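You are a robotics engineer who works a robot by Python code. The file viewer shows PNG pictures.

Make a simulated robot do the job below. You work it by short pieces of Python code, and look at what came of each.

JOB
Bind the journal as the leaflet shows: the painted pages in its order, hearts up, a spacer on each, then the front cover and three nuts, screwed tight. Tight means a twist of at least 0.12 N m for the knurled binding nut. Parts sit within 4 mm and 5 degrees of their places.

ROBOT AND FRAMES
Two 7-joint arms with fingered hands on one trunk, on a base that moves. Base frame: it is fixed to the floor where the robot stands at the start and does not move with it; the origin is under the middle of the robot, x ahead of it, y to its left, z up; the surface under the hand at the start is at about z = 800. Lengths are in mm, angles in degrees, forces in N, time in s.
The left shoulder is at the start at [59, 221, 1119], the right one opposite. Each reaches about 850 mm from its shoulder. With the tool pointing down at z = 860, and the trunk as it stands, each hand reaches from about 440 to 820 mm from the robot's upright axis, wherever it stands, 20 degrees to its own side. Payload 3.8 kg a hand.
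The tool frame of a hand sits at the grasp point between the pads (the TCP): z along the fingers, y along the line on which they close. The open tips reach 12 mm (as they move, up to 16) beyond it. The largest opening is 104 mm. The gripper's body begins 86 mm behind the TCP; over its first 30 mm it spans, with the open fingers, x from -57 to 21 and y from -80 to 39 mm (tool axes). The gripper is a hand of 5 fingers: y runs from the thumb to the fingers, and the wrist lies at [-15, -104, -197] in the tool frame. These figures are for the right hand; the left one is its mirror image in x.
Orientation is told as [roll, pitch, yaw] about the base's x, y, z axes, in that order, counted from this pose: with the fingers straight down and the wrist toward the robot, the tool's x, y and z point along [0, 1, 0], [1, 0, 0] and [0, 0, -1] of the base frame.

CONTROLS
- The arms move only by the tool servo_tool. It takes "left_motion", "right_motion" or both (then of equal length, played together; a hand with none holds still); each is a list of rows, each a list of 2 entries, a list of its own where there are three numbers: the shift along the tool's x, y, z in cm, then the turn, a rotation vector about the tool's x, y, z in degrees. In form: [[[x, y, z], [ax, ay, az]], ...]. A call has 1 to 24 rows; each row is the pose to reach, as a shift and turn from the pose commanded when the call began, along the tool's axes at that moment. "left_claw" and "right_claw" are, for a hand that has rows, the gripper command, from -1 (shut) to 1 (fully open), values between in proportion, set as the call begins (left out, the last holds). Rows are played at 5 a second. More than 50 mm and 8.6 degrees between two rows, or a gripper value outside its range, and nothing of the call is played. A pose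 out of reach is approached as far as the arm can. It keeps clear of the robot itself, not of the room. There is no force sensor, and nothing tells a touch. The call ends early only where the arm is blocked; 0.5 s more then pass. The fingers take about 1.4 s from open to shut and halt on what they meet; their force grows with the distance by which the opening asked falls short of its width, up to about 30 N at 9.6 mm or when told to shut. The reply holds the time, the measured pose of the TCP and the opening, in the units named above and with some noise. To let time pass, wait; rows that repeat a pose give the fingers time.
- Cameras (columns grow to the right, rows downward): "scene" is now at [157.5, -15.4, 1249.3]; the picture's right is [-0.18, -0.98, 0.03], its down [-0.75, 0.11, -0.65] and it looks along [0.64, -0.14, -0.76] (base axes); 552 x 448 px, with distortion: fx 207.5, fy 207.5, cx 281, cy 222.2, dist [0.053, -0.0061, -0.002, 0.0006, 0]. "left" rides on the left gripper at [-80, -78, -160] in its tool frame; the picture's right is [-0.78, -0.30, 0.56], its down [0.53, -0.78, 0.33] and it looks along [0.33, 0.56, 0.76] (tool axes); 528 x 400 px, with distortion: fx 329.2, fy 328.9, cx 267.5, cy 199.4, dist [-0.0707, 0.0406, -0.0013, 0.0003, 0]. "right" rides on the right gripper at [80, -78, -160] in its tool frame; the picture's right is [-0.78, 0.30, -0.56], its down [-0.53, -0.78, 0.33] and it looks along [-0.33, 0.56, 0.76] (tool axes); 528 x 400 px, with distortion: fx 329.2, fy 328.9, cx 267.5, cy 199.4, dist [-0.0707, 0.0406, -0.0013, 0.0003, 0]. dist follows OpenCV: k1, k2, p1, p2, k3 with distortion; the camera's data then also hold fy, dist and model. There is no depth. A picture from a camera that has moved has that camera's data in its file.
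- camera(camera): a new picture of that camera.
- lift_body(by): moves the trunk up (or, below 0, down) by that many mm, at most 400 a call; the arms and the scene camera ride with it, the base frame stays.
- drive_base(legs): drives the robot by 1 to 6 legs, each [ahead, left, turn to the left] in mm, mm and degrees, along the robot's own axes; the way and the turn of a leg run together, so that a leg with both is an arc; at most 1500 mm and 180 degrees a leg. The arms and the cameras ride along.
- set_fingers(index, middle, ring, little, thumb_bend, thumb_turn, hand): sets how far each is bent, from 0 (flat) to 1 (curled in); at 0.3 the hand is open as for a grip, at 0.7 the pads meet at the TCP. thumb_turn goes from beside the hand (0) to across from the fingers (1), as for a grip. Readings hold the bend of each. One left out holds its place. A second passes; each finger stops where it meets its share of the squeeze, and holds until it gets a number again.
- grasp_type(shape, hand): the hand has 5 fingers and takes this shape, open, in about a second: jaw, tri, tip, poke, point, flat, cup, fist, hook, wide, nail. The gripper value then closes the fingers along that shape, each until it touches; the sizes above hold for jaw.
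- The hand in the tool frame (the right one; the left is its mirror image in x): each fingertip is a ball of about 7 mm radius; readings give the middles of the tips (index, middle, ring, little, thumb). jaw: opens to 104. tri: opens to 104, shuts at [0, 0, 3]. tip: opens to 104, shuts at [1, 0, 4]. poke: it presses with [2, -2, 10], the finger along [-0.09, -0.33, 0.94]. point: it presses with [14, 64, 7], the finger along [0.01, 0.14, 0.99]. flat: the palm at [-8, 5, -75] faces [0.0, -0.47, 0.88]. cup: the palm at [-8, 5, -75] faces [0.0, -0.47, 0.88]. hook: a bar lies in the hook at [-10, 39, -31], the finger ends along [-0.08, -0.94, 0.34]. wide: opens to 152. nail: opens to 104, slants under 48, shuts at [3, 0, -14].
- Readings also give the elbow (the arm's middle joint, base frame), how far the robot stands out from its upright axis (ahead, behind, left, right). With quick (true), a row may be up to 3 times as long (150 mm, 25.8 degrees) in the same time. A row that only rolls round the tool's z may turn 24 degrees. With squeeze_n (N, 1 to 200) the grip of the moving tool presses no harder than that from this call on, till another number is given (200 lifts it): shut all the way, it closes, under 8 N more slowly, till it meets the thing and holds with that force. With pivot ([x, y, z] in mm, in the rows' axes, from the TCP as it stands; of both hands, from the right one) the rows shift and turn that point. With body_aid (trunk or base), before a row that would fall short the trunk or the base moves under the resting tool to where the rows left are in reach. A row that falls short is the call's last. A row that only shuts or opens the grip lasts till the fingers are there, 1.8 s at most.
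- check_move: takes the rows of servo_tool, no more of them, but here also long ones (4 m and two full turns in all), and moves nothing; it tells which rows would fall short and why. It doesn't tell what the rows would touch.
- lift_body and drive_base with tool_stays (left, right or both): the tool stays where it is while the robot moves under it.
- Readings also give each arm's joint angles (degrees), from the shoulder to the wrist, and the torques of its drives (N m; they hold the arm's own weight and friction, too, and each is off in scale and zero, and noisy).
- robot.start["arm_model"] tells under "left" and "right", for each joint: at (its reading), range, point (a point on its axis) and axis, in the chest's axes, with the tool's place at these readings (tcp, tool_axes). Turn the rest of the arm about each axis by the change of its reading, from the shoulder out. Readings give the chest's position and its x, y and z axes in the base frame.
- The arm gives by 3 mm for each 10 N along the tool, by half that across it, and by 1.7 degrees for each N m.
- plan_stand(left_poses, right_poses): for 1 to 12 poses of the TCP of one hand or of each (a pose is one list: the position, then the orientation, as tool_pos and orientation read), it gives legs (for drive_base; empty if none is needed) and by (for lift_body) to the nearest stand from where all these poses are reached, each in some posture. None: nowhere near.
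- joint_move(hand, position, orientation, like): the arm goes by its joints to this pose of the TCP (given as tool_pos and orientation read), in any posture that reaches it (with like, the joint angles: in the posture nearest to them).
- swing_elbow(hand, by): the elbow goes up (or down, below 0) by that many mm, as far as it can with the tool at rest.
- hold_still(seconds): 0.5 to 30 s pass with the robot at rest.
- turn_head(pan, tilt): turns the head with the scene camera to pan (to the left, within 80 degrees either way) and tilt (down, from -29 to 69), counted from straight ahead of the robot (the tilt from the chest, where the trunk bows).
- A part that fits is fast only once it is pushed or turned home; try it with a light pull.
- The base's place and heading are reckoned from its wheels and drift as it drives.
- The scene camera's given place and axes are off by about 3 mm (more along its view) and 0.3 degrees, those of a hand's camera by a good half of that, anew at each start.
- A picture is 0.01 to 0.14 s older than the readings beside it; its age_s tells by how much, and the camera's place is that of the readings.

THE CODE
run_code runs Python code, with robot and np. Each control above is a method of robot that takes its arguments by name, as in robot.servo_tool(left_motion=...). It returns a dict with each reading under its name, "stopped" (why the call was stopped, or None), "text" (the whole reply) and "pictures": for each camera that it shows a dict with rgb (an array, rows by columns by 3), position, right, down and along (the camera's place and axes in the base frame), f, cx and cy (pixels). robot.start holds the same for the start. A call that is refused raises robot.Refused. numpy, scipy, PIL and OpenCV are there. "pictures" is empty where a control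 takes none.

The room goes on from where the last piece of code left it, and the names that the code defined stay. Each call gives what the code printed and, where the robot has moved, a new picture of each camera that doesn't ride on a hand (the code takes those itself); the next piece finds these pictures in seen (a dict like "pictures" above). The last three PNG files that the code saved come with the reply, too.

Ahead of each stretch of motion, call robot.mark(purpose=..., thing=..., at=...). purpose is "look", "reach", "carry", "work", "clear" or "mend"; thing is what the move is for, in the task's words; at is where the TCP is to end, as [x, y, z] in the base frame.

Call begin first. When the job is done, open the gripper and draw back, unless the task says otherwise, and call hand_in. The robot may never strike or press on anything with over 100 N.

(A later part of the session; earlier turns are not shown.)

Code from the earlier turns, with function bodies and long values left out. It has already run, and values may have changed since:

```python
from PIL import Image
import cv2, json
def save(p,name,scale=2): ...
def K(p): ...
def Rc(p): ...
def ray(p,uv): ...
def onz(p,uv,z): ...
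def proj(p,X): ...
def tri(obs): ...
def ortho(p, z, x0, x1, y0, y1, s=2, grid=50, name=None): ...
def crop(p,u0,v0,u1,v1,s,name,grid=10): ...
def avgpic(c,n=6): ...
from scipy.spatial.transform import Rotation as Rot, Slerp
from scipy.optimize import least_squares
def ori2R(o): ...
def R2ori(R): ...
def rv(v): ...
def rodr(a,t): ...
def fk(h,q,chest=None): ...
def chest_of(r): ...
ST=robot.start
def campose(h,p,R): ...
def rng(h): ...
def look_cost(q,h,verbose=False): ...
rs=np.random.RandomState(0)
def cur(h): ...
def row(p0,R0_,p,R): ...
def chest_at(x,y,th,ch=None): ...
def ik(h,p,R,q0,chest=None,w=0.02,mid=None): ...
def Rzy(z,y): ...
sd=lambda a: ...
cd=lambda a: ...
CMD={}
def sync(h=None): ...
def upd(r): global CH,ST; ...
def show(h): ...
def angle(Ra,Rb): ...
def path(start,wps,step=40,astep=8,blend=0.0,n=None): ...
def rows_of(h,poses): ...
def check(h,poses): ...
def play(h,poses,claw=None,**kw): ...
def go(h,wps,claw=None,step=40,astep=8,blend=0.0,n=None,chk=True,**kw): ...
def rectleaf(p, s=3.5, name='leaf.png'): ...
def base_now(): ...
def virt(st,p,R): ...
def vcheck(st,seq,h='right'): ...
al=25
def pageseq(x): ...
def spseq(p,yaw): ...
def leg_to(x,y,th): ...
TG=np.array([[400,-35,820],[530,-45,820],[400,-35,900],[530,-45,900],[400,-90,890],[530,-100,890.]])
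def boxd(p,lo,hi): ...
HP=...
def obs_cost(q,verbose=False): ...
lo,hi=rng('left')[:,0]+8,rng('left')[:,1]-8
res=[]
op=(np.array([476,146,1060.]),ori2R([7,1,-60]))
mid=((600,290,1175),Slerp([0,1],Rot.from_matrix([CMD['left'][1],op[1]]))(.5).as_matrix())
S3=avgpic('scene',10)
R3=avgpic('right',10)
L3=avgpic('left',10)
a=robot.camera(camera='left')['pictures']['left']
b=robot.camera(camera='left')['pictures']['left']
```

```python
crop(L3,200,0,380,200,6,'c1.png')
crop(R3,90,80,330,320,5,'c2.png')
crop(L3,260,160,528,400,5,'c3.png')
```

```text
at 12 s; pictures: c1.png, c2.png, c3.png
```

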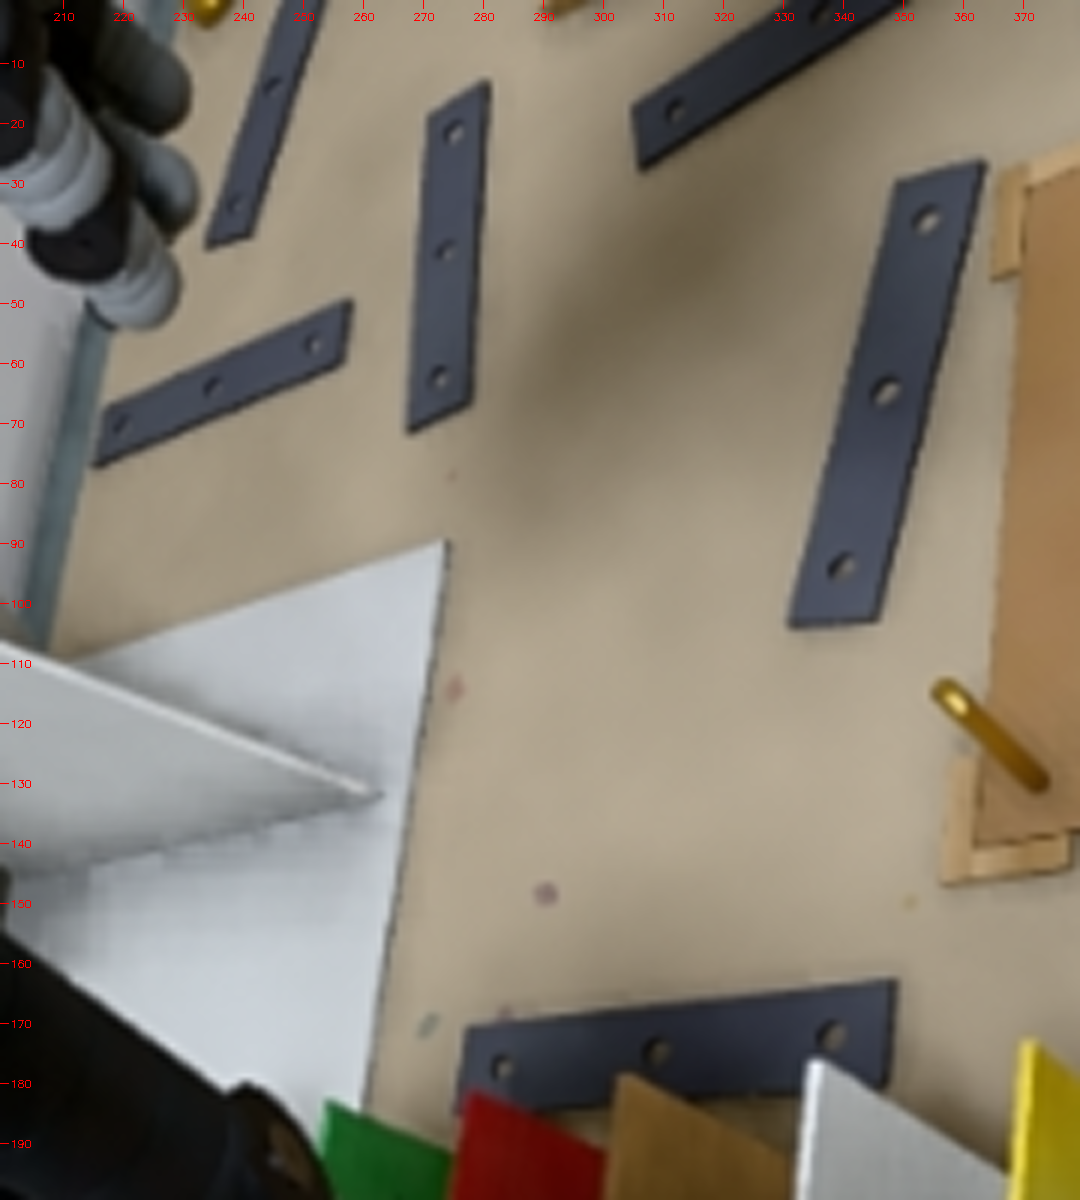

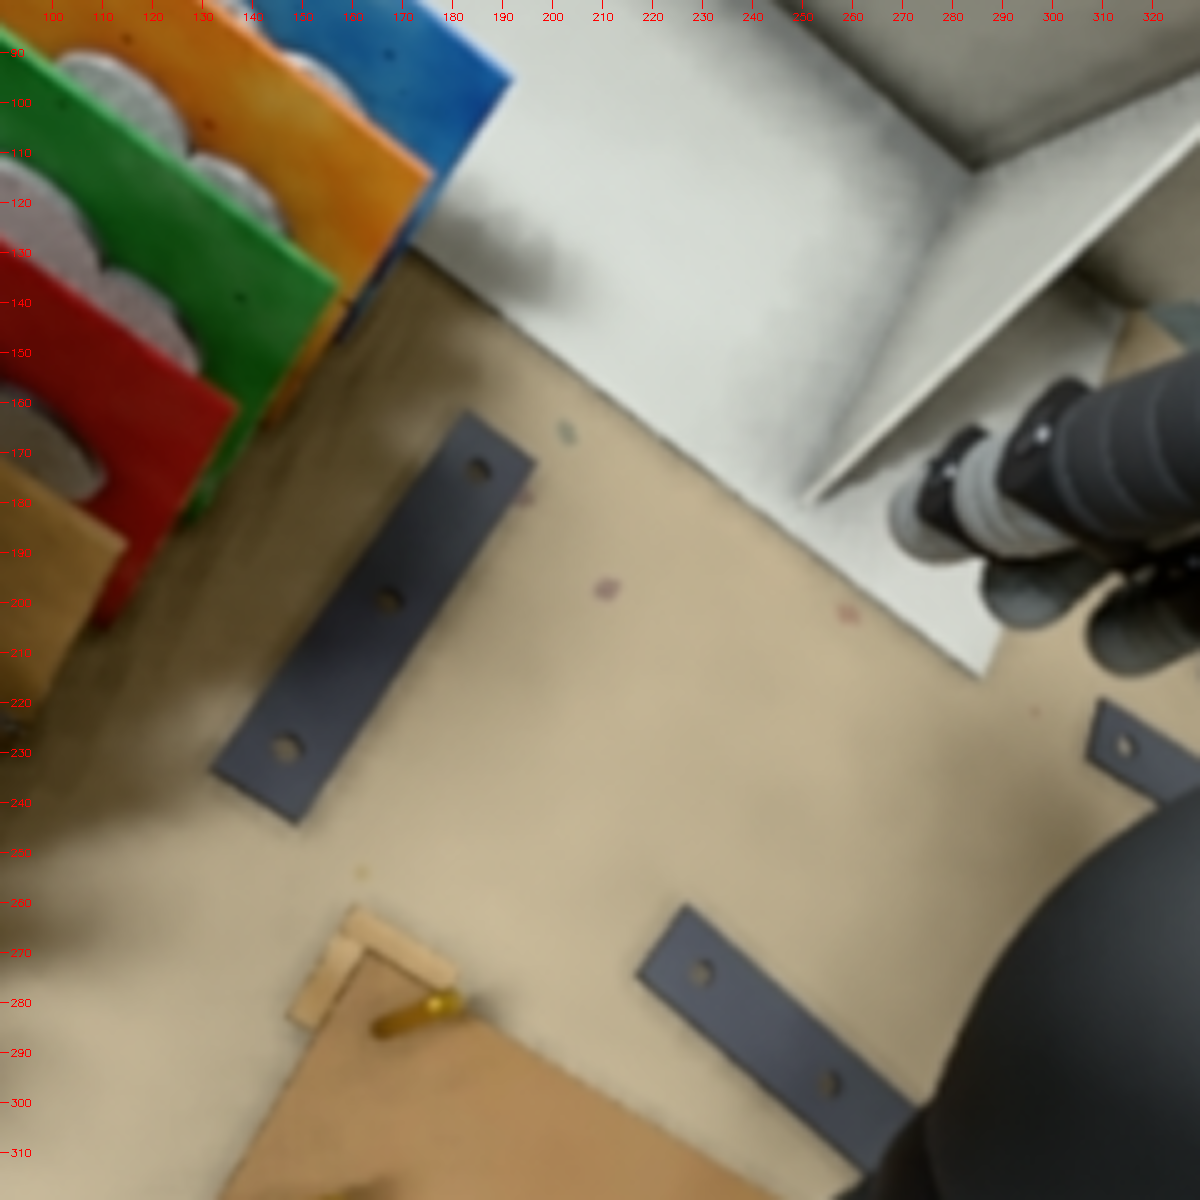

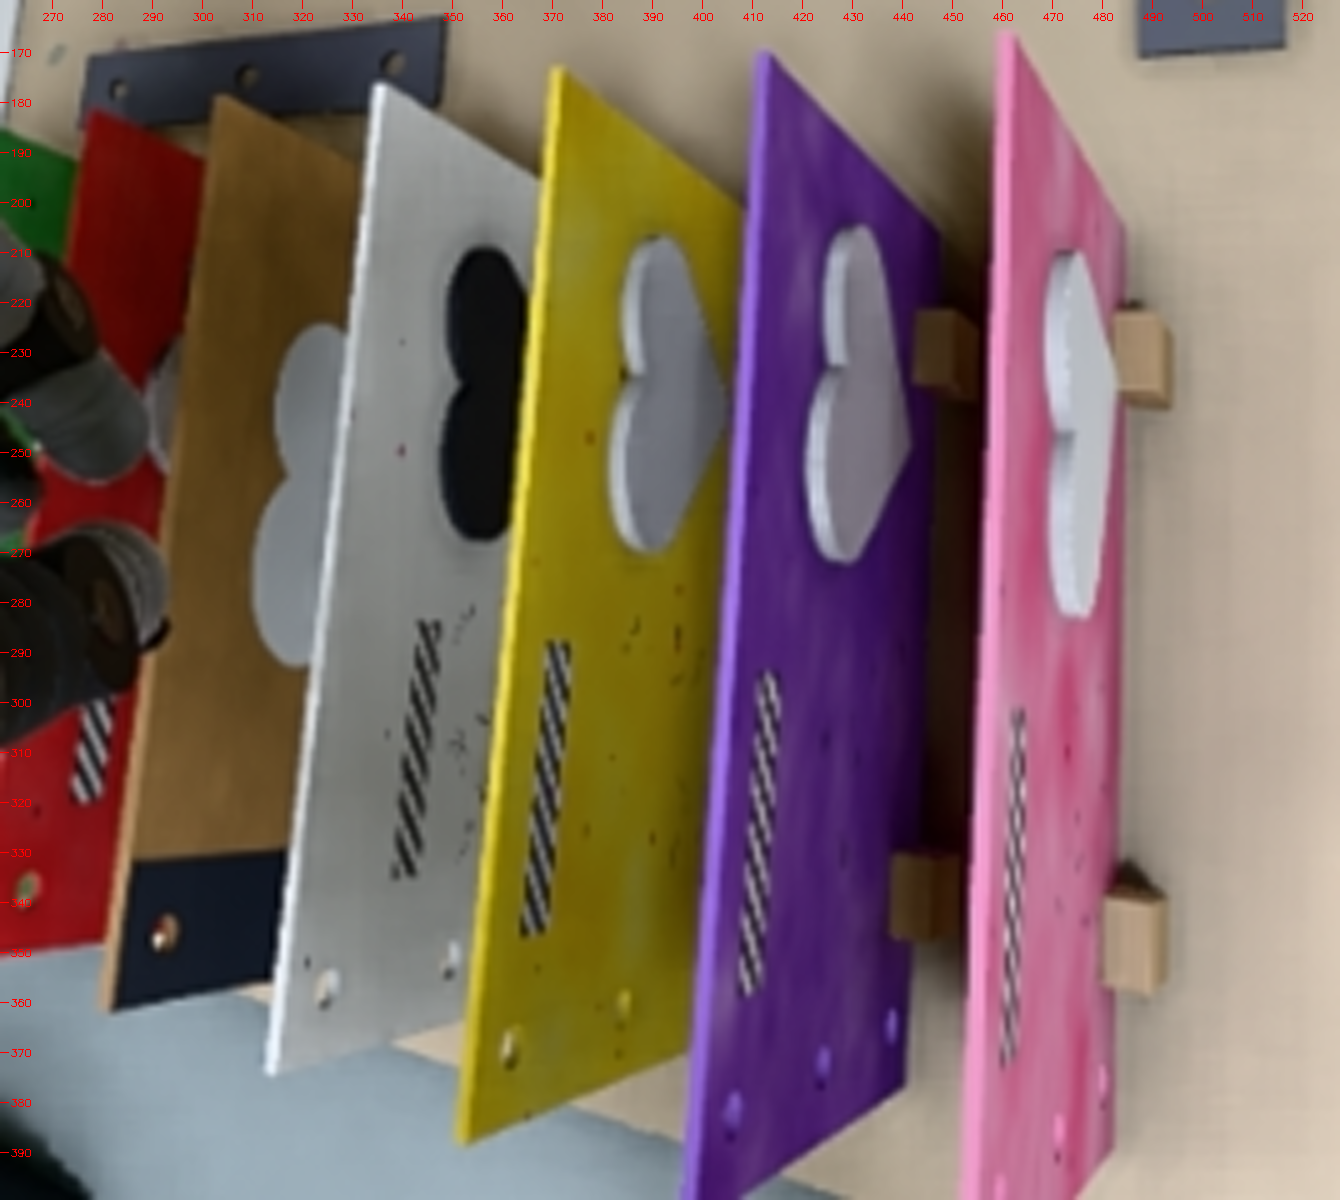

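```python
def px(X,Y,u0,v0,s): return (X/s+u0-.5,Y/s+v0-.5)
a=lambda X,Y:px(X,Y,340,50,7);b=lambda X,Y:px(X,Y,200,0,6);c_=lambda X,Y:px(X,Y,260,160,5)
OL={'Ar':a(1125,160),'Am':a(1128,444),'Al':a(1131,746),'p1b':a(230,563),'p1t':a(123,455),'p2b':a(494,519),'p2t':a(399,394),'p3b':a(794,470),'p3t':a(722,330),
'cfl':a(157,640),'cnl':a(899,527),'yellow':a(222,864),'purple':a(511,843),'pink':a(851,814),'white':b(815,1060),'cover':b(626,1075),'red':b(472,1092),'green':b(329,1102),
'B1':b(502,1068),'B2':b(657,1051),'B3':b(832,1035),'C1':b(841,567),'C2':b(886,392),'C3':b(926,219),'F1':b(439,378),'F2':b(446,250),'F3':b(453,131),'s1':b(546,894),'s2':b(428,1026),'s3':b(455,689),'s4':b(910,902),'lc':b(448,540),'E1':b(674,112)}
a=lambda X,Y:px(X,Y,0,240,7);b=lambda X,Y:px(X,Y,90,80,5)
OR={'p1b':a(1164,320),'p1t':a(1258,283),'p2b':a(1009,591),'p2t':a(1097,574),'p3b':a(833,900),'p3t':a(905,920),'cfl':a(1145,209),'cnl':a(696,963),'Al':a(258,1080),'yellow':a(390,150),'purple':a(132,465),
'cover':b(125,543),'red':b(237,405),'green':b(338,283),'B1':b(479,469),'B2':b(389,600),'B3':b(287,747),'C1':b(701,973),'C2':b(830,1084),'F1':b(1125,745),'s1':b(607,589),'s2':b(567,433),'s3':b(848,613),'s4':b(362,873),'lc':b(982,678)}
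a=lambda X,Y:px(X,Y,220,130,8)
OS={'p1b':a(505,688),'p1t':a(508,590),'p2b':a(522,798),'p2t':a(526,703),'p3b':a(545,922),'p3t':a(549,832),'Al':a(374,1078),'Am':a(544,1063),'Ar':a(712,1051),'pink':a(137,770),'purple':a(138,657),'yellow':a(141,556),'white':a(143,465),'cover':a(145,381),'red':a(147,313),'green':a(149,241),
'B1':a(319,427),'B3':a(333,604),'C1':a(668,567),'C2':a(801,572),'C3':a(935,578),'F1':a(849,307),'s1':a(446,434),'s2':a(352,382),'lc':a(714,333),'E1':a(1051,419)}
CAL={k:np.zeros(6) for k in ['scene','left','right']}
def corr(p,c):
    q=dict(p);R=Rc(p);q['position']=np.array(p['position'])+c[:3]@R
    M=rv(c[3:]).T@R;q['right'],q['down'],q['along']=M;return q
def BA(views,prior={'scene':(3,.3),'left':(2,.2),'right':(1.5,.15)},extra=None,pn=(.4,.06)):
    names=sorted({n for c,p,o in views for n in o if sum(n in oo for _,_,oo in views)>1})
    X0=np.array([tri([(p,o[n]) for c,p,o in views if n in o])[0] for n in names]);cams=list(prior)
    def un(x): return {c:x[6*i:6*i+6] for i,c in enumerate(cams)},x[18:18+6*len(views)].reshape(-1,6),dict(zip(names,x[18+6*len(views):].reshape(-1,3)))
    def f(x,full=False):
        C,N,X=un(x);r=[]
        for (c,p,o),nn in zip(views,N):
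            ns=[n for n in o if n in X];e=proj(corr(p,C[c]+nn),[X[n] for n in ns]).reshape(-1,2)-np.array([o[n] for n in ns]);r.append(e.ravel()/.3)
            r.append(nn/np.repeat(pn,3))
            if full: print(c,'rms',round(float(np.sqrt((e**2).mean())),2),{n:ee.round(1).tolist() for n,ee in zip(ns,e) if np.abs(ee).max()>.6})
        for c in cams: r.append(C[c]/np.repeat(prior[c],3))
        if extra: r.append(extra(X))
        return np.concatenate(r)
    s=least_squares(f,np.r_[np.zeros(18+6*len(views)),X0.ravel()],loss='soft_l1',f_scale=2);f(s.x,True);return un(s.x)
def ex(X):
    r=[]
    for g in (['s1','s2','s3','s4'],['Al','Am','Ar','B1','B2','B3','C1','C2','C3','F1','E1'],['p1t','p2t','p3t']):
        z=np.array([X[n][2] for n in g if n in X]);r+=list((z-z.mean())/.3)
    for i in '123': r+=list((X['p%st'%i]-X['p%sb'%i])[:2]/.3)
    return np.array(r)
VIEWS=[('left',L3,OL),('right',R3,OR),('scene',S3,OS)]
C,N,X=BA(VIEWS,extra=ex)
np.set_printoptions(precision=2)
print(C);print(N)
for k,v in X.items(): print(k,v)
for a_,b_ in [('p1t','p2t'),('p2t','p3t'),('Al','Am'),('Am','Ar'),('B1','B3'),('C1','C3'),('cfl','cnl')]: print(a_,b_,np.linalg.norm(X[a_]-X[b_]).round(2))
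```

```text
left rms 0.13 {}
right rms 0.13 {}
scene rms 0.19 {}
{'scene': array([-2.35,  2.56, -0.48, -0.13,  0.08, -0.31]), 'left': array([-0.3 , -1.55,  0.21, -0.23,  0.16, -0.03]), 'right': array([-0.  , -0.35,  0.04,  0.02,  0.02,  0.12])}
[[-0.01 -0.06  0.01 -0.02  0.01 -0.  ]
 [-0.   -0.02  0.    0.    0.    0.02]
 [-0.04  0.04 -0.01 -0.    0.   -0.01]]
Al [374.81   9.02 812.09]
Am [370.81 -41.17 812.17]
Ar [366.79 -91.45 812.15]
B1 [671.31 -11.69 812.14]
B2 [620.73  -8.23 812.18]
B3 [570.46  -4.23 812.19]
C1 [ 570.86 -132.36  812.21]
C2 [ 559.59 -181.51  812.16]
C3 [ 548.43 -230.69  812.2 ]
E1 [ 631.66 -312.05  812.17]
F1 [ 718.31 -253.1   812.19]
cfl [534.97 -45.96 810.44]
cnl [403.49 -36.37 810.02]
cover [539.71  49.85 940.76]
green [609.62  45.1  941.48]
lc [ 707.06 -188.57  813.68]
p1b [517.72 -57.02 814.44]
p1t [517.59 -57.01 862.65]
p2b [467.6  -53.48 813.64]
p2t [467.74 -53.48 862.77]
p3b [417.6  -49.65 813.81]
p3t [417.69 -49.59 862.69]
pink [393.16  60.73 939.95]
purple [429.76  57.87 939.62]
red [575.32  47.55 939.39]
s1 [661.42 -61.52 810.36]
s2 [700.38 -29.3  810.36]
s3 [ 701.52 -136.55  810.37]
s4 [551.53 -35.89 810.35]
white [502.32  52.76 940.8 ]
yellow [465.74  55.19 940.65]
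p1t p2t 49.97
p2t p3t 50.19
Al Am 50.34
Am Ar 50.45
B1 B3 101.13
C1 C3 100.86
cfl cnl 131.84
at 12 s; pictures: none, as the robot has not moved
```

```python
def ex2(X):
    r=list(ex(X))
    for a_,b_ in [('p1t','p3t'),('Al','Ar'),('B1','B3'),('C1','C3')]:
        if a_ in X and b_ in X: r.append((np.linalg.norm(X[a_]-X[b_])-100)/.25)
    return np.array(r)
C,N,X=BA(VIEWS,extra=ex2);CAL=C;print(C)
for k in ['p1t','p2t','p3t','p2b','Am','s1','green','pink','cover','red']: print(k,X[k])
def profile(p,h,xt,name,s=6):
    P_,R=cur(h);zs=np.arange(-130,30,1/s);ys=np.arange(-90,90,1/s);Z,Y=np.meshgrid(zs,ys,indexing='ij')
    W=P_+np.c_[np.full(Z.size,xt),Y.ravel(),Z.ravel()]@R.T
    u=proj(p,W).reshape(*Z.shape,2).astype(np.float32);im=np.ascontiguousarray(cv2.remap(p['rgb'],u[...,0],u[...,1],cv2.INTER_CUBIC))
    im=(255*(im/255.)**.6).astype(np.uint8)
    for z in range(-120,30,10):
        cv2.putText(im,str(z),(2,int((z+130)*s)+4),0,.4,(255,0,0),1)
        for y in range(-80,90,10): cv2.drawMarker(im,(int((y+90)*s),int((z+130)*s)),(255,0,0),cv2.MARKER_CROSS,5,1)
    for y in range(-80,90,10): cv2.putText(im,str(y),(int((y+90)*s)-10,12),0,.4,(255,0,0),1)
    Image.fromarray(im).save(name)
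profile(L3,'left',-4,'c1.png');print(ST['left_fingertips'],ST['left_bend'])
```

```text
left rms 0.13 {}
right rms 0.14 {}
scene rms 0.18 {}
{'scene': array([-2.63,  2.09,  0.37, -0.11,  0.06, -0.3 ]), 'left': array([-0.33, -1.93,  0.24, -0.22,  0.17, -0.02]), 'right': array([-0.15, -0.27, -0.18,  0.  , -0.01,  0.11])}
p1t [516.78 -56.36 864.37]
p2t [467.04 -52.79 864.54]
p3t [417.19 -48.92 864.48]
p2b [466.89 -52.78 815.72]
Am [370.56 -40.39 814.57]
s1 [659.54 -60.69 812.66]
green [608.21  45.28 942.92]
pink [392.88  60.82 941.32]
cover [538.68  50.01 942.17]
red [574.1   47.72 940.82]
[[-5.9, 9.1, 4.0], [10.9, 9.9, 4.3], [27.7, 9.9, -1.3], [42.8, 12.4, -11.7], [-0.2, -10.1, 2.5]] [0.68, 0.68, 0.68, 0.68, 0.68, 1.0]
at 12 s; pictures: c1.png
```

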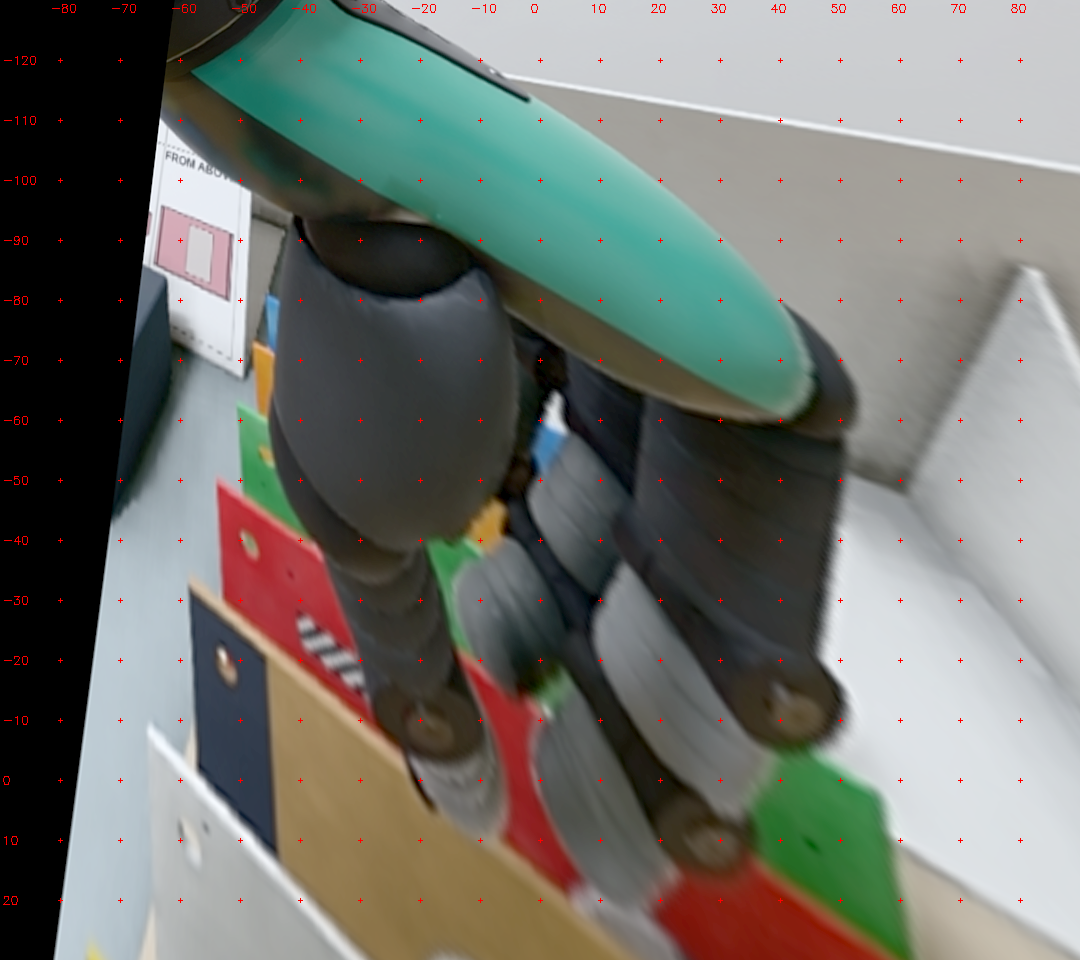

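```python
def cp_(p,c): return corr(p,CAL[c])
YAW=np.degrees(np.arctan2(X['p1t'][1]-X['p3t'][1],X['p1t'][0]-X['p3t'][0]));print('yaw',YAW)
TY=rv([0,0,YAW]);EX,EY,EZ=TY.T
Lc,Rcc,Sc=cp_(L3,'left'),cp_(R3,'right'),cp_(S3,'scene')
for n,uv in {'yellow':c_(466,1143),'white':c_(272,1075),'cover':c_(106,1011)}.items():
    q=onz(Lc,uv,X[n][2]);print(n,X[n],q,np.linalg.norm(q-X[n]),np.degrees(np.arctan2(-(q-X[n])[0],(q-X[n])[1])))
b=lambda X_,Y_:px(X_,Y_,90,80,5);a=lambda X_,Y_:px(X_,Y_,220,130,8)
for n,r_,s_ in [('orange',b(431,175),a(151,175)),('blue',b(512,78),a(152,118))]:
    X[n],e=tri([(Rcc,r_),(Sc,s_)]);print(n,X[n],e)
for n in ['pink','purple','yellow','white','cover','red','green','orange','blue']: print(n,(X[n]-X['p2t'])@TY)
Rg=TY@Rzy([0,cd(al),-sd(al)],[1,0,0])
def swivel_iks(h,p,R,q0):
    out=[]
    for ez in [880,920,960,1000,1040,1080,1120]:
        lo,hi=rng(h)[:,0]+1,rng(h)[:,1]-1
        def f(q):
            pp,RR,pts,ax=fk(h,q);return np.r_[pp-p,np.degrees(Rot.from_matrix(R.T@RR).as_rotvec())*3,(pts[3][2]-ez)*.05]
        s=least_squares(f,np.clip(q0,lo+.1,hi-.1),bounds=(lo,hi),max_nfev=60);out.append((s.x,np.linalg.norm(s.fun[:6]),fk(h,s.x)[2][3]))
    return out
pm=np.array([545,-110,1030.])
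for q,e,el in swivel_iks('right',pm,Rg,np.array([50,30,-40,100,50,-40,70.])): print(q.round(),round(e,1),el.round())
print()
for q,e,el in swivel_iks('right',X['green']+EY*12-EZ*19,Rg,np.array([50,30,-40,100,50,-40,70.])): print(q.round(),round(e,1),el.round())
```

```text
yaw -4.271571825664458
yellow [465.1   55.33 942.05] [478.51 235.82 942.05] 180.9873923461316 -4.251931109948218
white [501.49  52.9  942.19] [515.14 233.49 942.19] 181.10719698996982 -4.323514626252816
cover [538.68  50.01 942.17] [552.24 230.29 942.17] 180.7853418487225 -4.301528513510565
orange [641.14  41.9  946.05] [0.4, 0.4]
blue [676.75  39.42 945.8 ] [0.5, 0.5]
pink [-82.42 107.77  76.78]
purple [-45.89 107.67  76.48]
yellow [-10.   107.67  77.51]
white [ 26.48 107.96  77.65]
cover [ 63.78 107.85  77.63]
red [ 99.27 108.2   76.28]
green [133.47 108.31  78.38]
orange [166.56 107.39  81.51]
blue [202.26 107.57  81.26]
[ 36.  17.   8. 109.  63. -80.  42.] 0.0 [ 183. -261.  880.]
[ 36.  38.  -4. 109.  77. -62.  49.] 0.0 [ 159. -350.  920.]
[ 38.  50. -14. 109.  85. -51.  51.] 0.0 [ 148. -392.  960.]
[ 44.  60. -25. 109.  92. -42.  51.] 0.0 [ 142. -418. 1000.]
[ 55.  67. -40. 109. 100. -34.  50.] 0.0 [ 139. -435. 1040.]
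[ 74.  73. -64. 109. 110. -27.  46.] 0.0 [ 138. -443. 1080.]
[104.  74. -97. 109. 125. -20.  37.] 0.0 [ 139. -445. 1120.]

[ 40.  12. -20.  92.  52. -51.  45.] 0.0 [ 200. -223.  880.]
[ 48.  27. -38.  92.  60. -38.  58.] 0.0 [ 218. -288.  920.]
[ 58.  35. -53.  92.  64. -29.  67.] 0.0 [ 233. -321.  960.]
[ 69.  39. -68.  92.  65. -21.  76.] 0.0 [ 246. -339. 1000.]
[ 80.  42. -84.  92.  62. -13.  88.] 0.0 [ 257. -347. 1040.]
[  92.   41. -100.   92.   43.   -7.  117.] 0.0 [ 268. -346. 1080.]
[ 100.   40. -110.   92.   -5.   -5.  171.] 0.1 [ 275. -340. 1107.]
at 12 s; pictures: none, as the robot has not moved
```

```python
q0=np.array(ST['right_joint angles']);q1=np.array([38,50,-14,109,85,-51,51.])
for t in np.linspace(0,1,11):
    q=q0+(q1-q0)*t;p,R,pts,ax=fk('right',q);print(round(t,1),p.round(),(p+R@[0,65,5]).round(),(p+R@[0,-65,5]).round(),(p+R@[80,-78,-160]).round(),'elbow',pts[3].round())
```

```text
0.0 [ 490.  -44. 1065.] [ 555.  -45. 1060.] [ 425.  -43. 1060.] [ 414.   37. 1225.] elbow [ 281. -331. 1113.]
0.1 [ 446.   37. 1065.] [ 507.   42. 1042.] [ 383.   37. 1079.] [ 423.   25. 1258.] elbow [ 275. -338. 1091.]
0.2 [ 406.   91. 1118.] [ 454.  107. 1077.] [ 353.   83. 1155.] [ 453.  -12. 1277.] elbow [ 267. -344. 1070.]
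0.3 [ 397.  101. 1201.] [ 423.  134. 1151.] [ 368.   78. 1254.] [ 492.  -58. 1263.] elbow [ 257. -350. 1050.]
0.4 [ 431.   69. 1277.] [ 430.  119. 1235.] [ 433.   25. 1325.] [ 519.  -95. 1216.] elbow [ 246. -357. 1031.]
0.5 [ 496.    9. 1310.] [ 475.   70. 1298.] [ 522.  -47. 1331.] [ 516. -112. 1159.] elbow [ 232. -363. 1014.]
0.6 [ 566.  -54. 1289.] [ 544.    2. 1314.] [ 596. -108. 1269.] [ 488. -114. 1121.] elbow [ 217. -369.  999.]
0.7 [ 614. -101. 1225.] [ 612.  -63. 1278.] [ 627. -136. 1172.] [ 452. -116. 1117.] elbow [ 201. -375.  986.]
0.8 [ 626. -122. 1143.] [ 655. -107. 1200.] [ 606. -133. 1082.] [ 431. -134. 1140.] elbow [ 184. -381.  975.]
0.9 [ 600. -121. 1071.] [ 655. -121. 1105.] [ 549. -114. 1031.] [ 436. -170. 1165.] elbow [ 166. -386.  966.]
1.0 [ 545. -109. 1028.] [ 610. -109. 1026.] [ 481. -100. 1026.] [ 459. -214. 1168.] elbow [ 147. -392.  960.]
at 12 s; pictures: none, as the robot has not moved
```

```python
pm=np.array([530,-120,1075.]);Rm=TY@rv([0,-12,0])@Rzy([0,cd(12),-sd(12)],[1,0,0])
sols=swivel_iks('right',pm,Rm,np.array([60,50,-40,105,-100,40,-120.]))
for q,e,el in sols: print(q.round(),round(e,1),el.round())
print(check('right',path(CMD['right'],[(pm,Rm)])))
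pe=np.array([590,-75,995.])
sol2=swivel_iks('right',pe,Rg,np.array([50,30,-40,100,50,-40,70.]))
for q,e,el in sol2: print(q.round(),round(e,1),el.round())
q0=sols[4][0];q1=sol2[2][0]
for t in np.linspace(0,1,11):
    q=q0+(q1-q0)*t;p,R,pts,ax=fk('right',q);print(round(t,1),p.round(),(p+R@[0,65,5]).round(),(p+R@[0,-65,5]).round(),(p+R@[80,-78,-160]).round(),'elbow',pts[3].round())
```

```text
[  29.   26.    8.  111.  -96.   60. -144.] 0.0 [ 146. -304.  880.]
[  28.   42.   -1.  111.  -85.   45. -144.] 0.0 [ 126. -369.  920.]
[  29.   54.   -8.  111.  -74.   35. -147.] 0.0 [ 117. -405.  960.]
[  34.   63.  -18.  111.  -61.   27. -154.] 0.0 [ 112. -429. 1000.]
[  43.   71.  -32.  111.  -43.   20. -166.] 0.0 [ 111. -444. 1040.]
[  48.   73.  -38.  111.  -37.   19. -171.] 0.3 [ 111. -447. 1052.]
[  49.   74.  -38.  112.  -37.   19. -171.] 0.6 [ 111. -447. 1053.]
every row is in reach
[ 40.   8.   6.  99.  56. -77.  35.] 0.0 [ 201. -219.  880.]
[ 41.  33. -14.  99.  73. -56.  46.] 0.0 [ 186. -328.  920.]
[ 47.  45. -27.  99.  82. -45.  49.] 0.0 [ 183. -370.  960.]
[ 56.  53. -41.  99.  91. -36.  50.] 0.0 [ 183. -396. 1000.]
[ 68.  59. -59.  99. 100. -28.  48.] 0.0 [ 185. -411. 1040.]
[ 85.  62. -80.  99. 112. -20.  43.] 0.0 [ 188. -419. 1080.]
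[ 103.   62. -103.   99.  133.  -14.   29.] 0.0 [ 193. -418. 1120.]
0.0 [ 530. -120. 1075.] [ 594. -120. 1087.] [ 467. -110. 1060.] [ 420. -252. 1168.] elbow [ 111. -444. 1040.]
0.1 [ 554. -135. 1125.] [ 618. -139. 1114.] [ 492. -122. 1139.] [ 461. -300. 1172.] elbow [ 118. -439. 1030.]
0.2 [ 584. -167. 1155.] [ 641. -160. 1124.] [ 531. -167. 1192.] [ 494. -340. 1140.] elbow [ 126. -433. 1021.]
0.3 [ 616. -205. 1157.] [ 661. -178. 1119.] [ 576. -230. 1203.] [ 514. -354. 1083.] elbow [ 133. -427. 1012.]
0.4 [ 643. -235. 1134.] [ 676. -187. 1105.] [ 618. -284. 1169.] [ 516. -335. 1025.] elbow [ 141. -420. 1004.]
0.5 [ 661. -247. 1092.] [ 687. -187. 1085.] [ 644. -309. 1102.] [ 502. -289.  986.] elbow [ 148. -413.  995.]
0.6 [ 666. -236. 1046.] [ 692. -179. 1064.] [ 648. -295. 1025.] [ 481. -232.  982.] elbow [ 155. -405.  987.]
0.7 [ 658. -205. 1007.] [ 693. -163. 1043.] [ 631. -247.  965.] [ 464. -185. 1011.] elbow [ 162. -397.  980.]
0.8 [ 640. -161.  985.] [ 688. -140. 1023.] [ 597. -180.  939.] [ 460. -161. 1060.] elbow [ 169. -389.  973.]
0.9 [ 616. -116.  982.] [ 676. -111. 1005.] [ 558. -114.  951.] [ 474. -162. 1107.] elbow [ 176. -380.  966.]
1.0 [590. -75. 995.] [655. -75. 993.] [526. -66. 993.] [ 504. -180. 1135.] elbow [ 183. -370.  960.]
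at 12 s; pictures: scene
```

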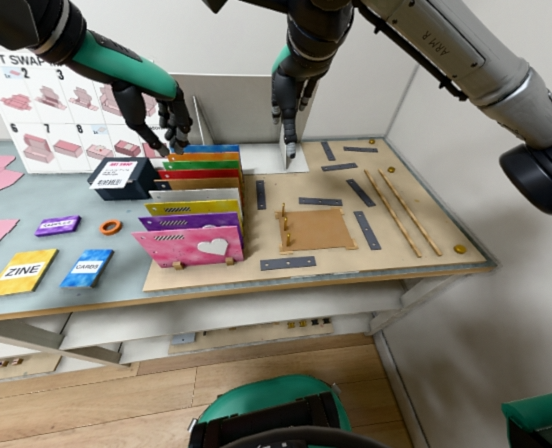

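```python
def wall_clear(el): return el[1]-(-535-0.075*(el[0]-284))-71
HPR=np.array([[0,0,10],[-45,12,-10],[0,35,-30],[0,-35,-40],[80,-78,-160],[-15,-104,-197]]);HRAD=np.array([20,15,15,15,45,55])
def clear_of(q):
    p,R,pts,ax=fk('right',q);hp=p+HPR@R.T
    rack=(boxd(hp,[385,38,700],[685,245,945])-HRAD).min();posts=(boxd(hp,[400,-600,700],[900,0,866])-HRAD).min()
    board=(boxd(hp,[722,-185,700],[950,245,1092])-HRAD).min();lh=(boxd(hp,[310,110,1040],[520,260,1300])-HRAD).min()
    return np.array([rack,posts,board,lh,wall_clear(pts[3])+40])
def flipcost(x,verbose=False):
    qa,qb=x[:7],x[7:];cl=np.array([clear_of(qa+(qb-qa)*t) for t in np.linspace(0,1,9)])
    pa,Ra,ptsa,_=fk('right',qa);pb,Rb,ptsb,_=fk('right',qb)
    if verbose: print(qa.round(),pa.round(),R2ori(Ra).round(),ptsa[3].round(),'\n',qb.round(),pb.round(),R2ori(Rb).round(),ptsb[3].round(),cl.min(0).round())
    return np.r_[np.maximum(0,85-cl).ravel()*.3,(pb-[600,-50,990])*.1,np.degrees(Rot.from_matrix(Rg.T@Rb).as_rotvec())*.5,(pa-[540,-60,1040])*.05,angle(Ra,CMD['right'][1])*.03,(qa[5]-22)*.5,(qa[4]+105)*.1,(qa[6]+120)*.1,(qb[5]+35)*.3,(ptsa[3][2]-1020)*.05]
s=least_squares(flipcost,np.array([60,45,-40,105,-100,20,-125,50,42,-32,102,80,-35,50.]),max_nfev=60);flipcost(s.x,True);QF=s.x
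```

```text
[  35.   56.  -24.  125. -119.   24. -123.] [ 510.  -39. 1055.] [ 62. -28.  -3.] [ 128. -408.  971.] 
 [ 55.  58. -44. 111.  71. -31.  73.] [ 565.  -57. 1005.] [65. -2. -9.] [ 167. -411. 1010.] [ 82.  85.  82. 106.  84.]
at 12 s; pictures: none, as the robot has not moved
```

```python
robot.mark(purpose='reach',thing='the green page',at=[609,57,923])
r=upd(robot.grasp_type(shape='tri',hand='right'));print(ST['right_fingertips'],ST['right_bend'])
def claw(mm): return float(np.clip(mm/52.-1,-1,1))
PS=path(CMD['right'],[((520,-45,1055),ori2R([62,-26,-3]))]);print(len(PS),check('right',PS))
play('right',PS[:6],claw=claw(14));show('right');print(ST['right_fingertips'],ST['right_bend'],ST['stands out'],wall_clear(ST['right_elbow']))
```

```text
[[8.7, 58.1, 2.5], [-9.2, 58.6, 4.0], [-25.0, -7.0, -53.0], [-35.6, -9.3, -57.1], [-0.4, -58.7, 2.4]] [0.31, 0.3, 0.93, 0.93, 0.3, 0.97]
9 every row is in reach
right t 14.9 pos [510.5, -45.6, 1059.2] ori [40.3, -18.0, 1.0] open 14.5 q [65.5, 62.7, -43.9, 125.6, -119.2, 47.6, -112.6] elbow [170.5, -423.6, 1045.4]
[[7.9, 12.1, 3.9], [-9.0, 13.1, 4.4], [-24.8, -7.4, -55.0], [-36.6, -7.2, -62.1], [-0.6, -15.5, 2.1]] [0.66, 0.66, 0.95, 0.96, 0.63, 1.0] [582.0, 342.0, 483.0, 548.0] 31.887499999999932
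at 15 s; pictures: scene
```

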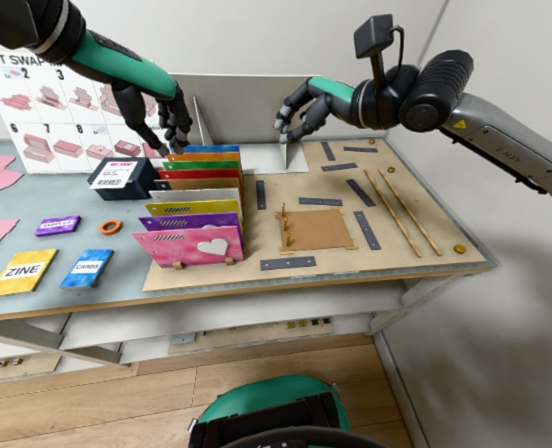

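```python
S4=cp_(avgpic('scene'),'scene')
crop(S4,350,120,552,448,4,'c1.png')
qa=np.array(ST['right_joint angles'])
def fc2(qb): 
    cl=np.array([clear_of(qa+(qb-qa)*t) for t in np.linspace(0,1,11)]);pb,Rb,_,_=fk('right',qb)
    return np.r_[np.maximum(0,75-cl).ravel()*.3,(pb-[600,-50,990])*.1,np.degrees(Rot.from_matrix(Rg.T@Rb).as_rotvec())*.5,(qb[5]+35)*.3]
s=least_squares(fc2,QF[7:]);flipcost(np.r_[qa,s.x],True);qb=s.x
for t in np.linspace(0,1,11):
    q=qa+(qb-qa)*t;p,R,pts,ax=fk('right',q);print(round(t,1),p.round(),(p+R@[80,-78,-160]).round(),'elbow',pts[3].round(),clear_of(q).round())
```

```text
[  66.   63.  -44.  126. -119.   48. -113.] [ 509.  -46. 1060.] [ 40. -18.   1.] [ 168. -423. 1048.] 
 [ 56.  56. -45. 107.  78. -32.  65.] [572. -55. 993.] [65. -0. -7.] [ 175. -404. 1007.] [75. 76. 76. 72. 72.]
0.0 [ 509.  -46. 1060.] [ 382.  -91. 1201.] elbow [ 168. -423. 1048.] [112. 162. 171. 129.  72.]
0.1 [ 482.   -4. 1088.] [ 414. -124. 1226.] elbow [ 170. -421. 1044.] [109. 168. 190.  85.  74.]
0.2 [ 475.   11. 1133.] [ 457. -164. 1218.] elbow [ 171. -420. 1040.] [131. 207. 202.  69.  76.]
0.3 [ 491.    0. 1174.] [ 494. -195. 1173.] elbow [ 172. -418. 1036.] [178. 215. 197.  80.  78.]
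0.4 [ 525.  -26. 1194.] [ 508. -202. 1110.] elbow [ 172. -416. 1032.] [197. 199. 170.  99.  80.]
0.5 [ 565.  -57. 1185.] [ 494. -184. 1055.] elbow [ 173. -414. 1028.] [203. 144. 158. 128.  82.]
0.6 [ 598.  -81. 1150.] [ 462. -153. 1030.] elbow [ 174. -412. 1024.] [164. 119. 109. 152.  84.]
0.7 [ 614.  -92. 1102.] [ 431. -124. 1042.] elbow [ 174. -410. 1019.] [144. 131.  79. 180.  86.]
0.8 [ 613.  -88. 1053.] [ 421. -113. 1080.] elbow [ 175. -408. 1015.] [139. 161.  71. 178.  88.]
0.9 [ 597.  -74. 1015.] [ 440. -126. 1119.] elbow [ 175. -406. 1011.] [103. 122.  87. 177.  90.]
1.0 [572. -55. 993.] [ 481. -155. 1133.] elbow [ 175. -404. 1007.] [ 75.  76. 103. 153.  92.]
at 15 s; pictures: c1.png
```

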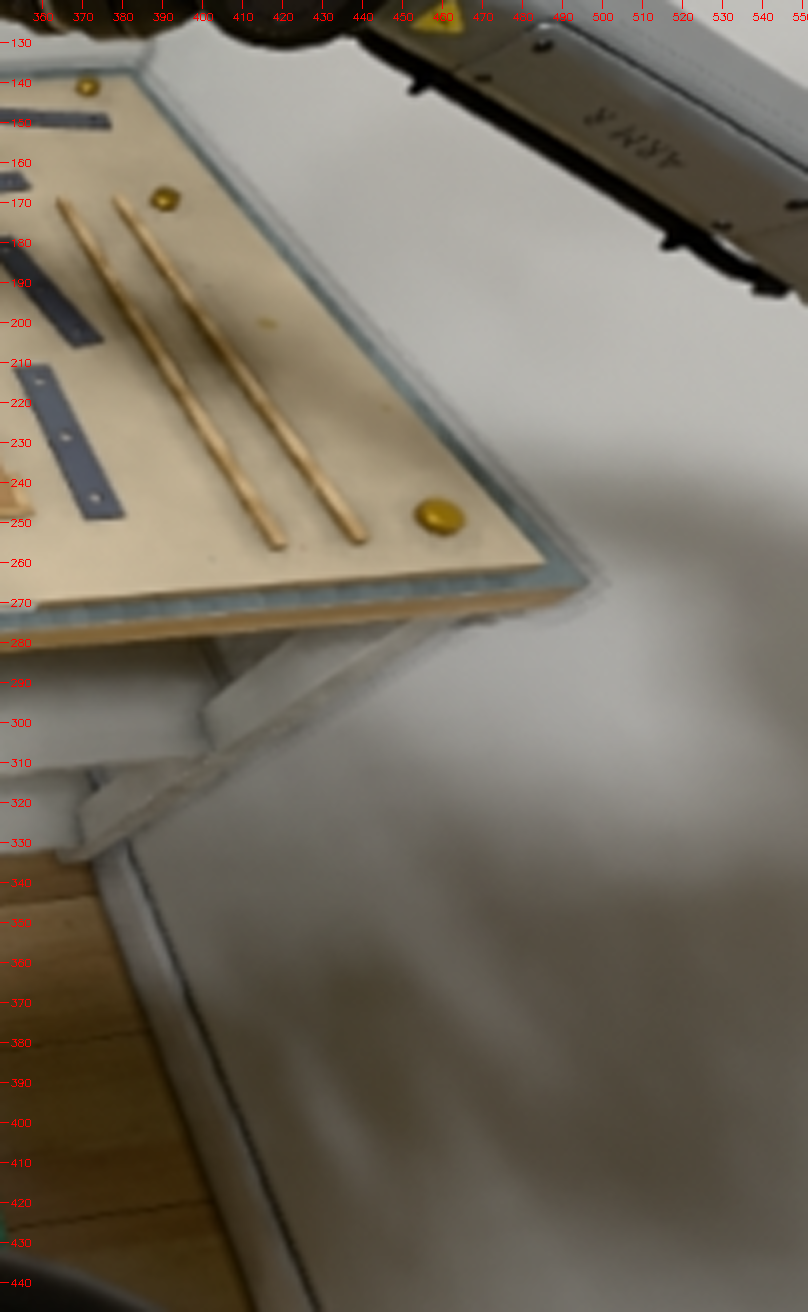

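```python
print(onz(S4,[(373,336),(412,447)],0),onz(S4,[(497,264.5),(385,136.5)],803))
pe=np.array([582,-52,990.]);Re=Rg
qb,e,el=ik('right',pe,Re,qb,w=0.5);print(qb.round(),e,el, min(clear_of(qa+(qb-qa)*t)[:4].min() for t in np.linspace(0,1,11)))
qb=swivel_iks('right',pe,Re,qb)[3][0];print(qb.round(),min(clear_of(qa+(qb-qa)*t)[:4].min() for t in np.linspace(0,1,11)))
r=upd(robot.joint_move(hand='right',position=pe.tolist(),orientation=R2ori(Re).tolist(),like=qb.tolist()));show('right');show('left');sync('right')
R5=avgpic('right');L5=avgpic('left');save(R5,'right.png');save(L5,'left.png')
```

```text
[[ 304.12 -544.69    0.  ]
 [ -85.21 -504.59    0.  ]] [[ 290.56 -534.74  803.  ]
 [ 912.21 -588.86  803.  ]]
[ 57.  53. -44. 102.  85. -34.  56.] 0.04475385536211823 [ 185.54 -394.05 1000.02] 54.77960191012187
[ 57.  53. -44. 102.  85. -34.  56.] 54.733546762370906
right t 19.4 pos [582.4, -53.4, 989.5] ori [65.1, 0.1, -4.3] open 13.5 q [54.2, 51.6, -41.2, 102.0, 84.0, -35.6, 55.2] elbow [185.5, -388.1, 993.1]
left t 19.4 pos [474.3, 146.1, 1060.4] ori [7.2, 1.1, -59.9] open 4.8 q [81.9, 42.7, -43.4, 110.6, 81.0, -90.2, -2.1] elbow [268.0, 450.5, 1067.3]
at 19 s; pictures: scene, right.png, left.png
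```

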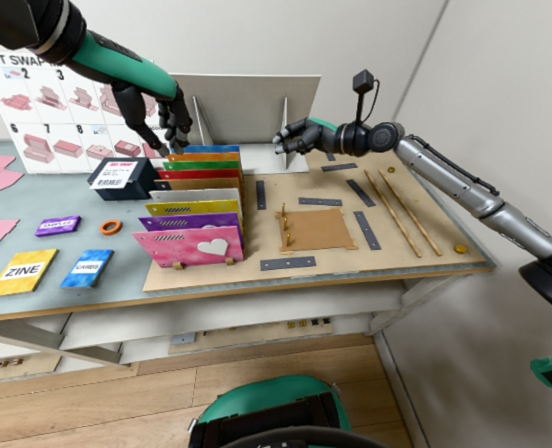

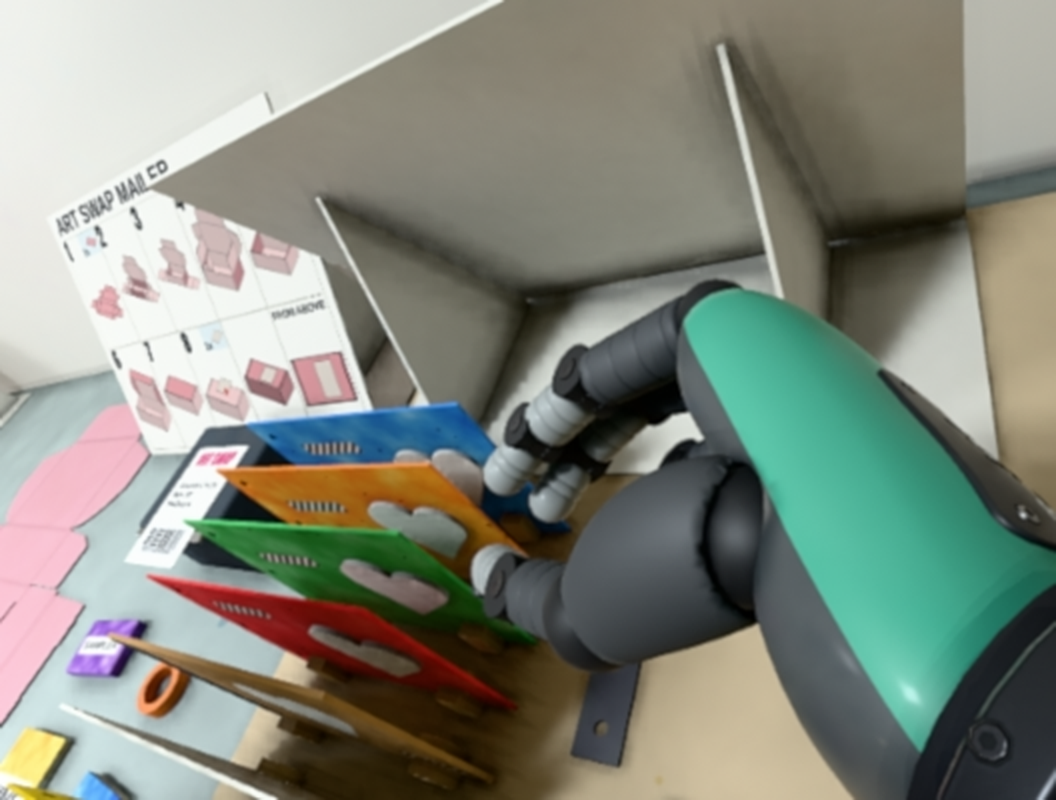

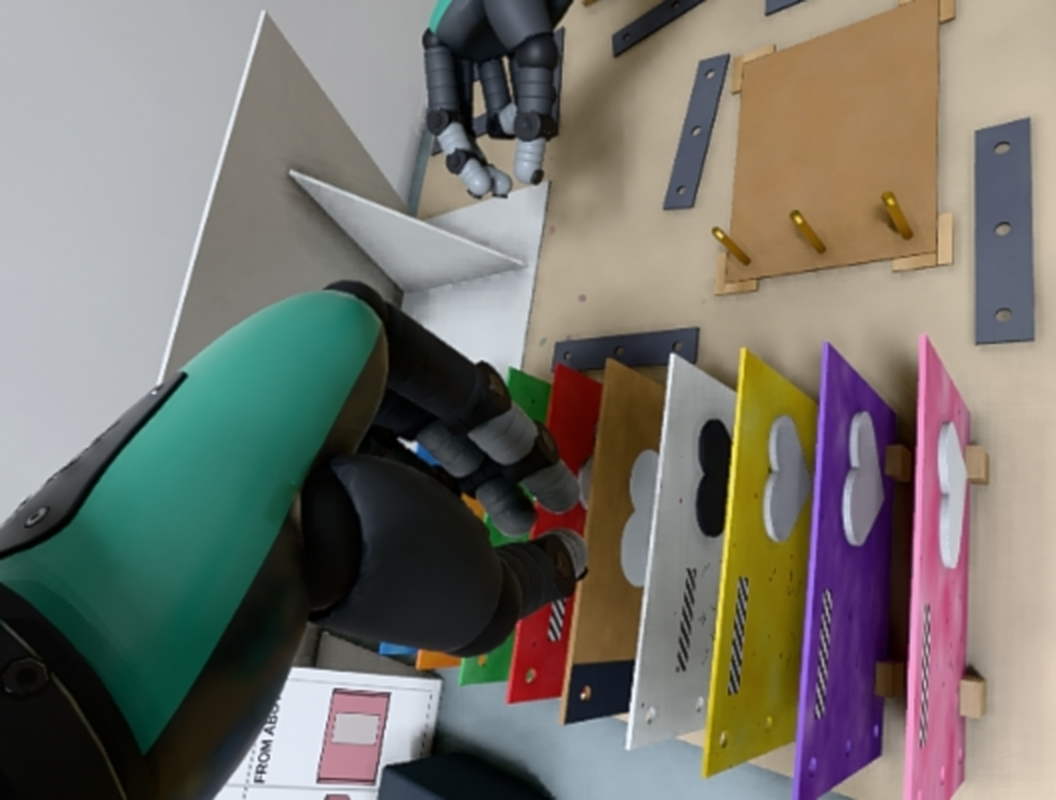

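```python
crop(R5,20,180,290,400,5,'c1.png')
crop(L5,200,0,300,110,10,'c2.png')
Pp,Rr=cur('right');ft=Pp+np.array(ST['right_fingertips'])@Rr.T;print(proj(cp_(L5,'left'),ft),proj(cp_(R5,'right'),ft),ST['right_fingertips'])
print({n:proj(cp_(R5,'right'),X[n]) for n in ['blue','orange','green','red','cover','white','B3','s4']})
```

```text
[[238.11  89.66]
 [249.73  90.55]
 [264.81  35.18]
 [270.98  31.62]
 [263.37  82.16]] [[253.25 232.31]
 [275.74 248.04]
 [360.03 274.65]
 [385.75 284.97]
 [250.75 284.27]] [[8.8, 14.5, 3.4], [-9.3, 13.6, 3.5], [-24.8, -7.4, -55.0], [-36.2, -8.2, -60.9], [-0.6, -15.5, 2.1]]
{'blue': array([225.75, 201.19]), 'orange': array([211.68, 231.36]), 'green': array([198.47, 264.81]), 'red': array([183.43, 302.63]), 'cover': array([163.06, 345.28]), 'white': array([139.03, 397.98]), 'B3': array([301.05, 362.5 ]), 's4': array([329.56, 388.67])}
at 19 s; pictures: c1.png, c2.png
```

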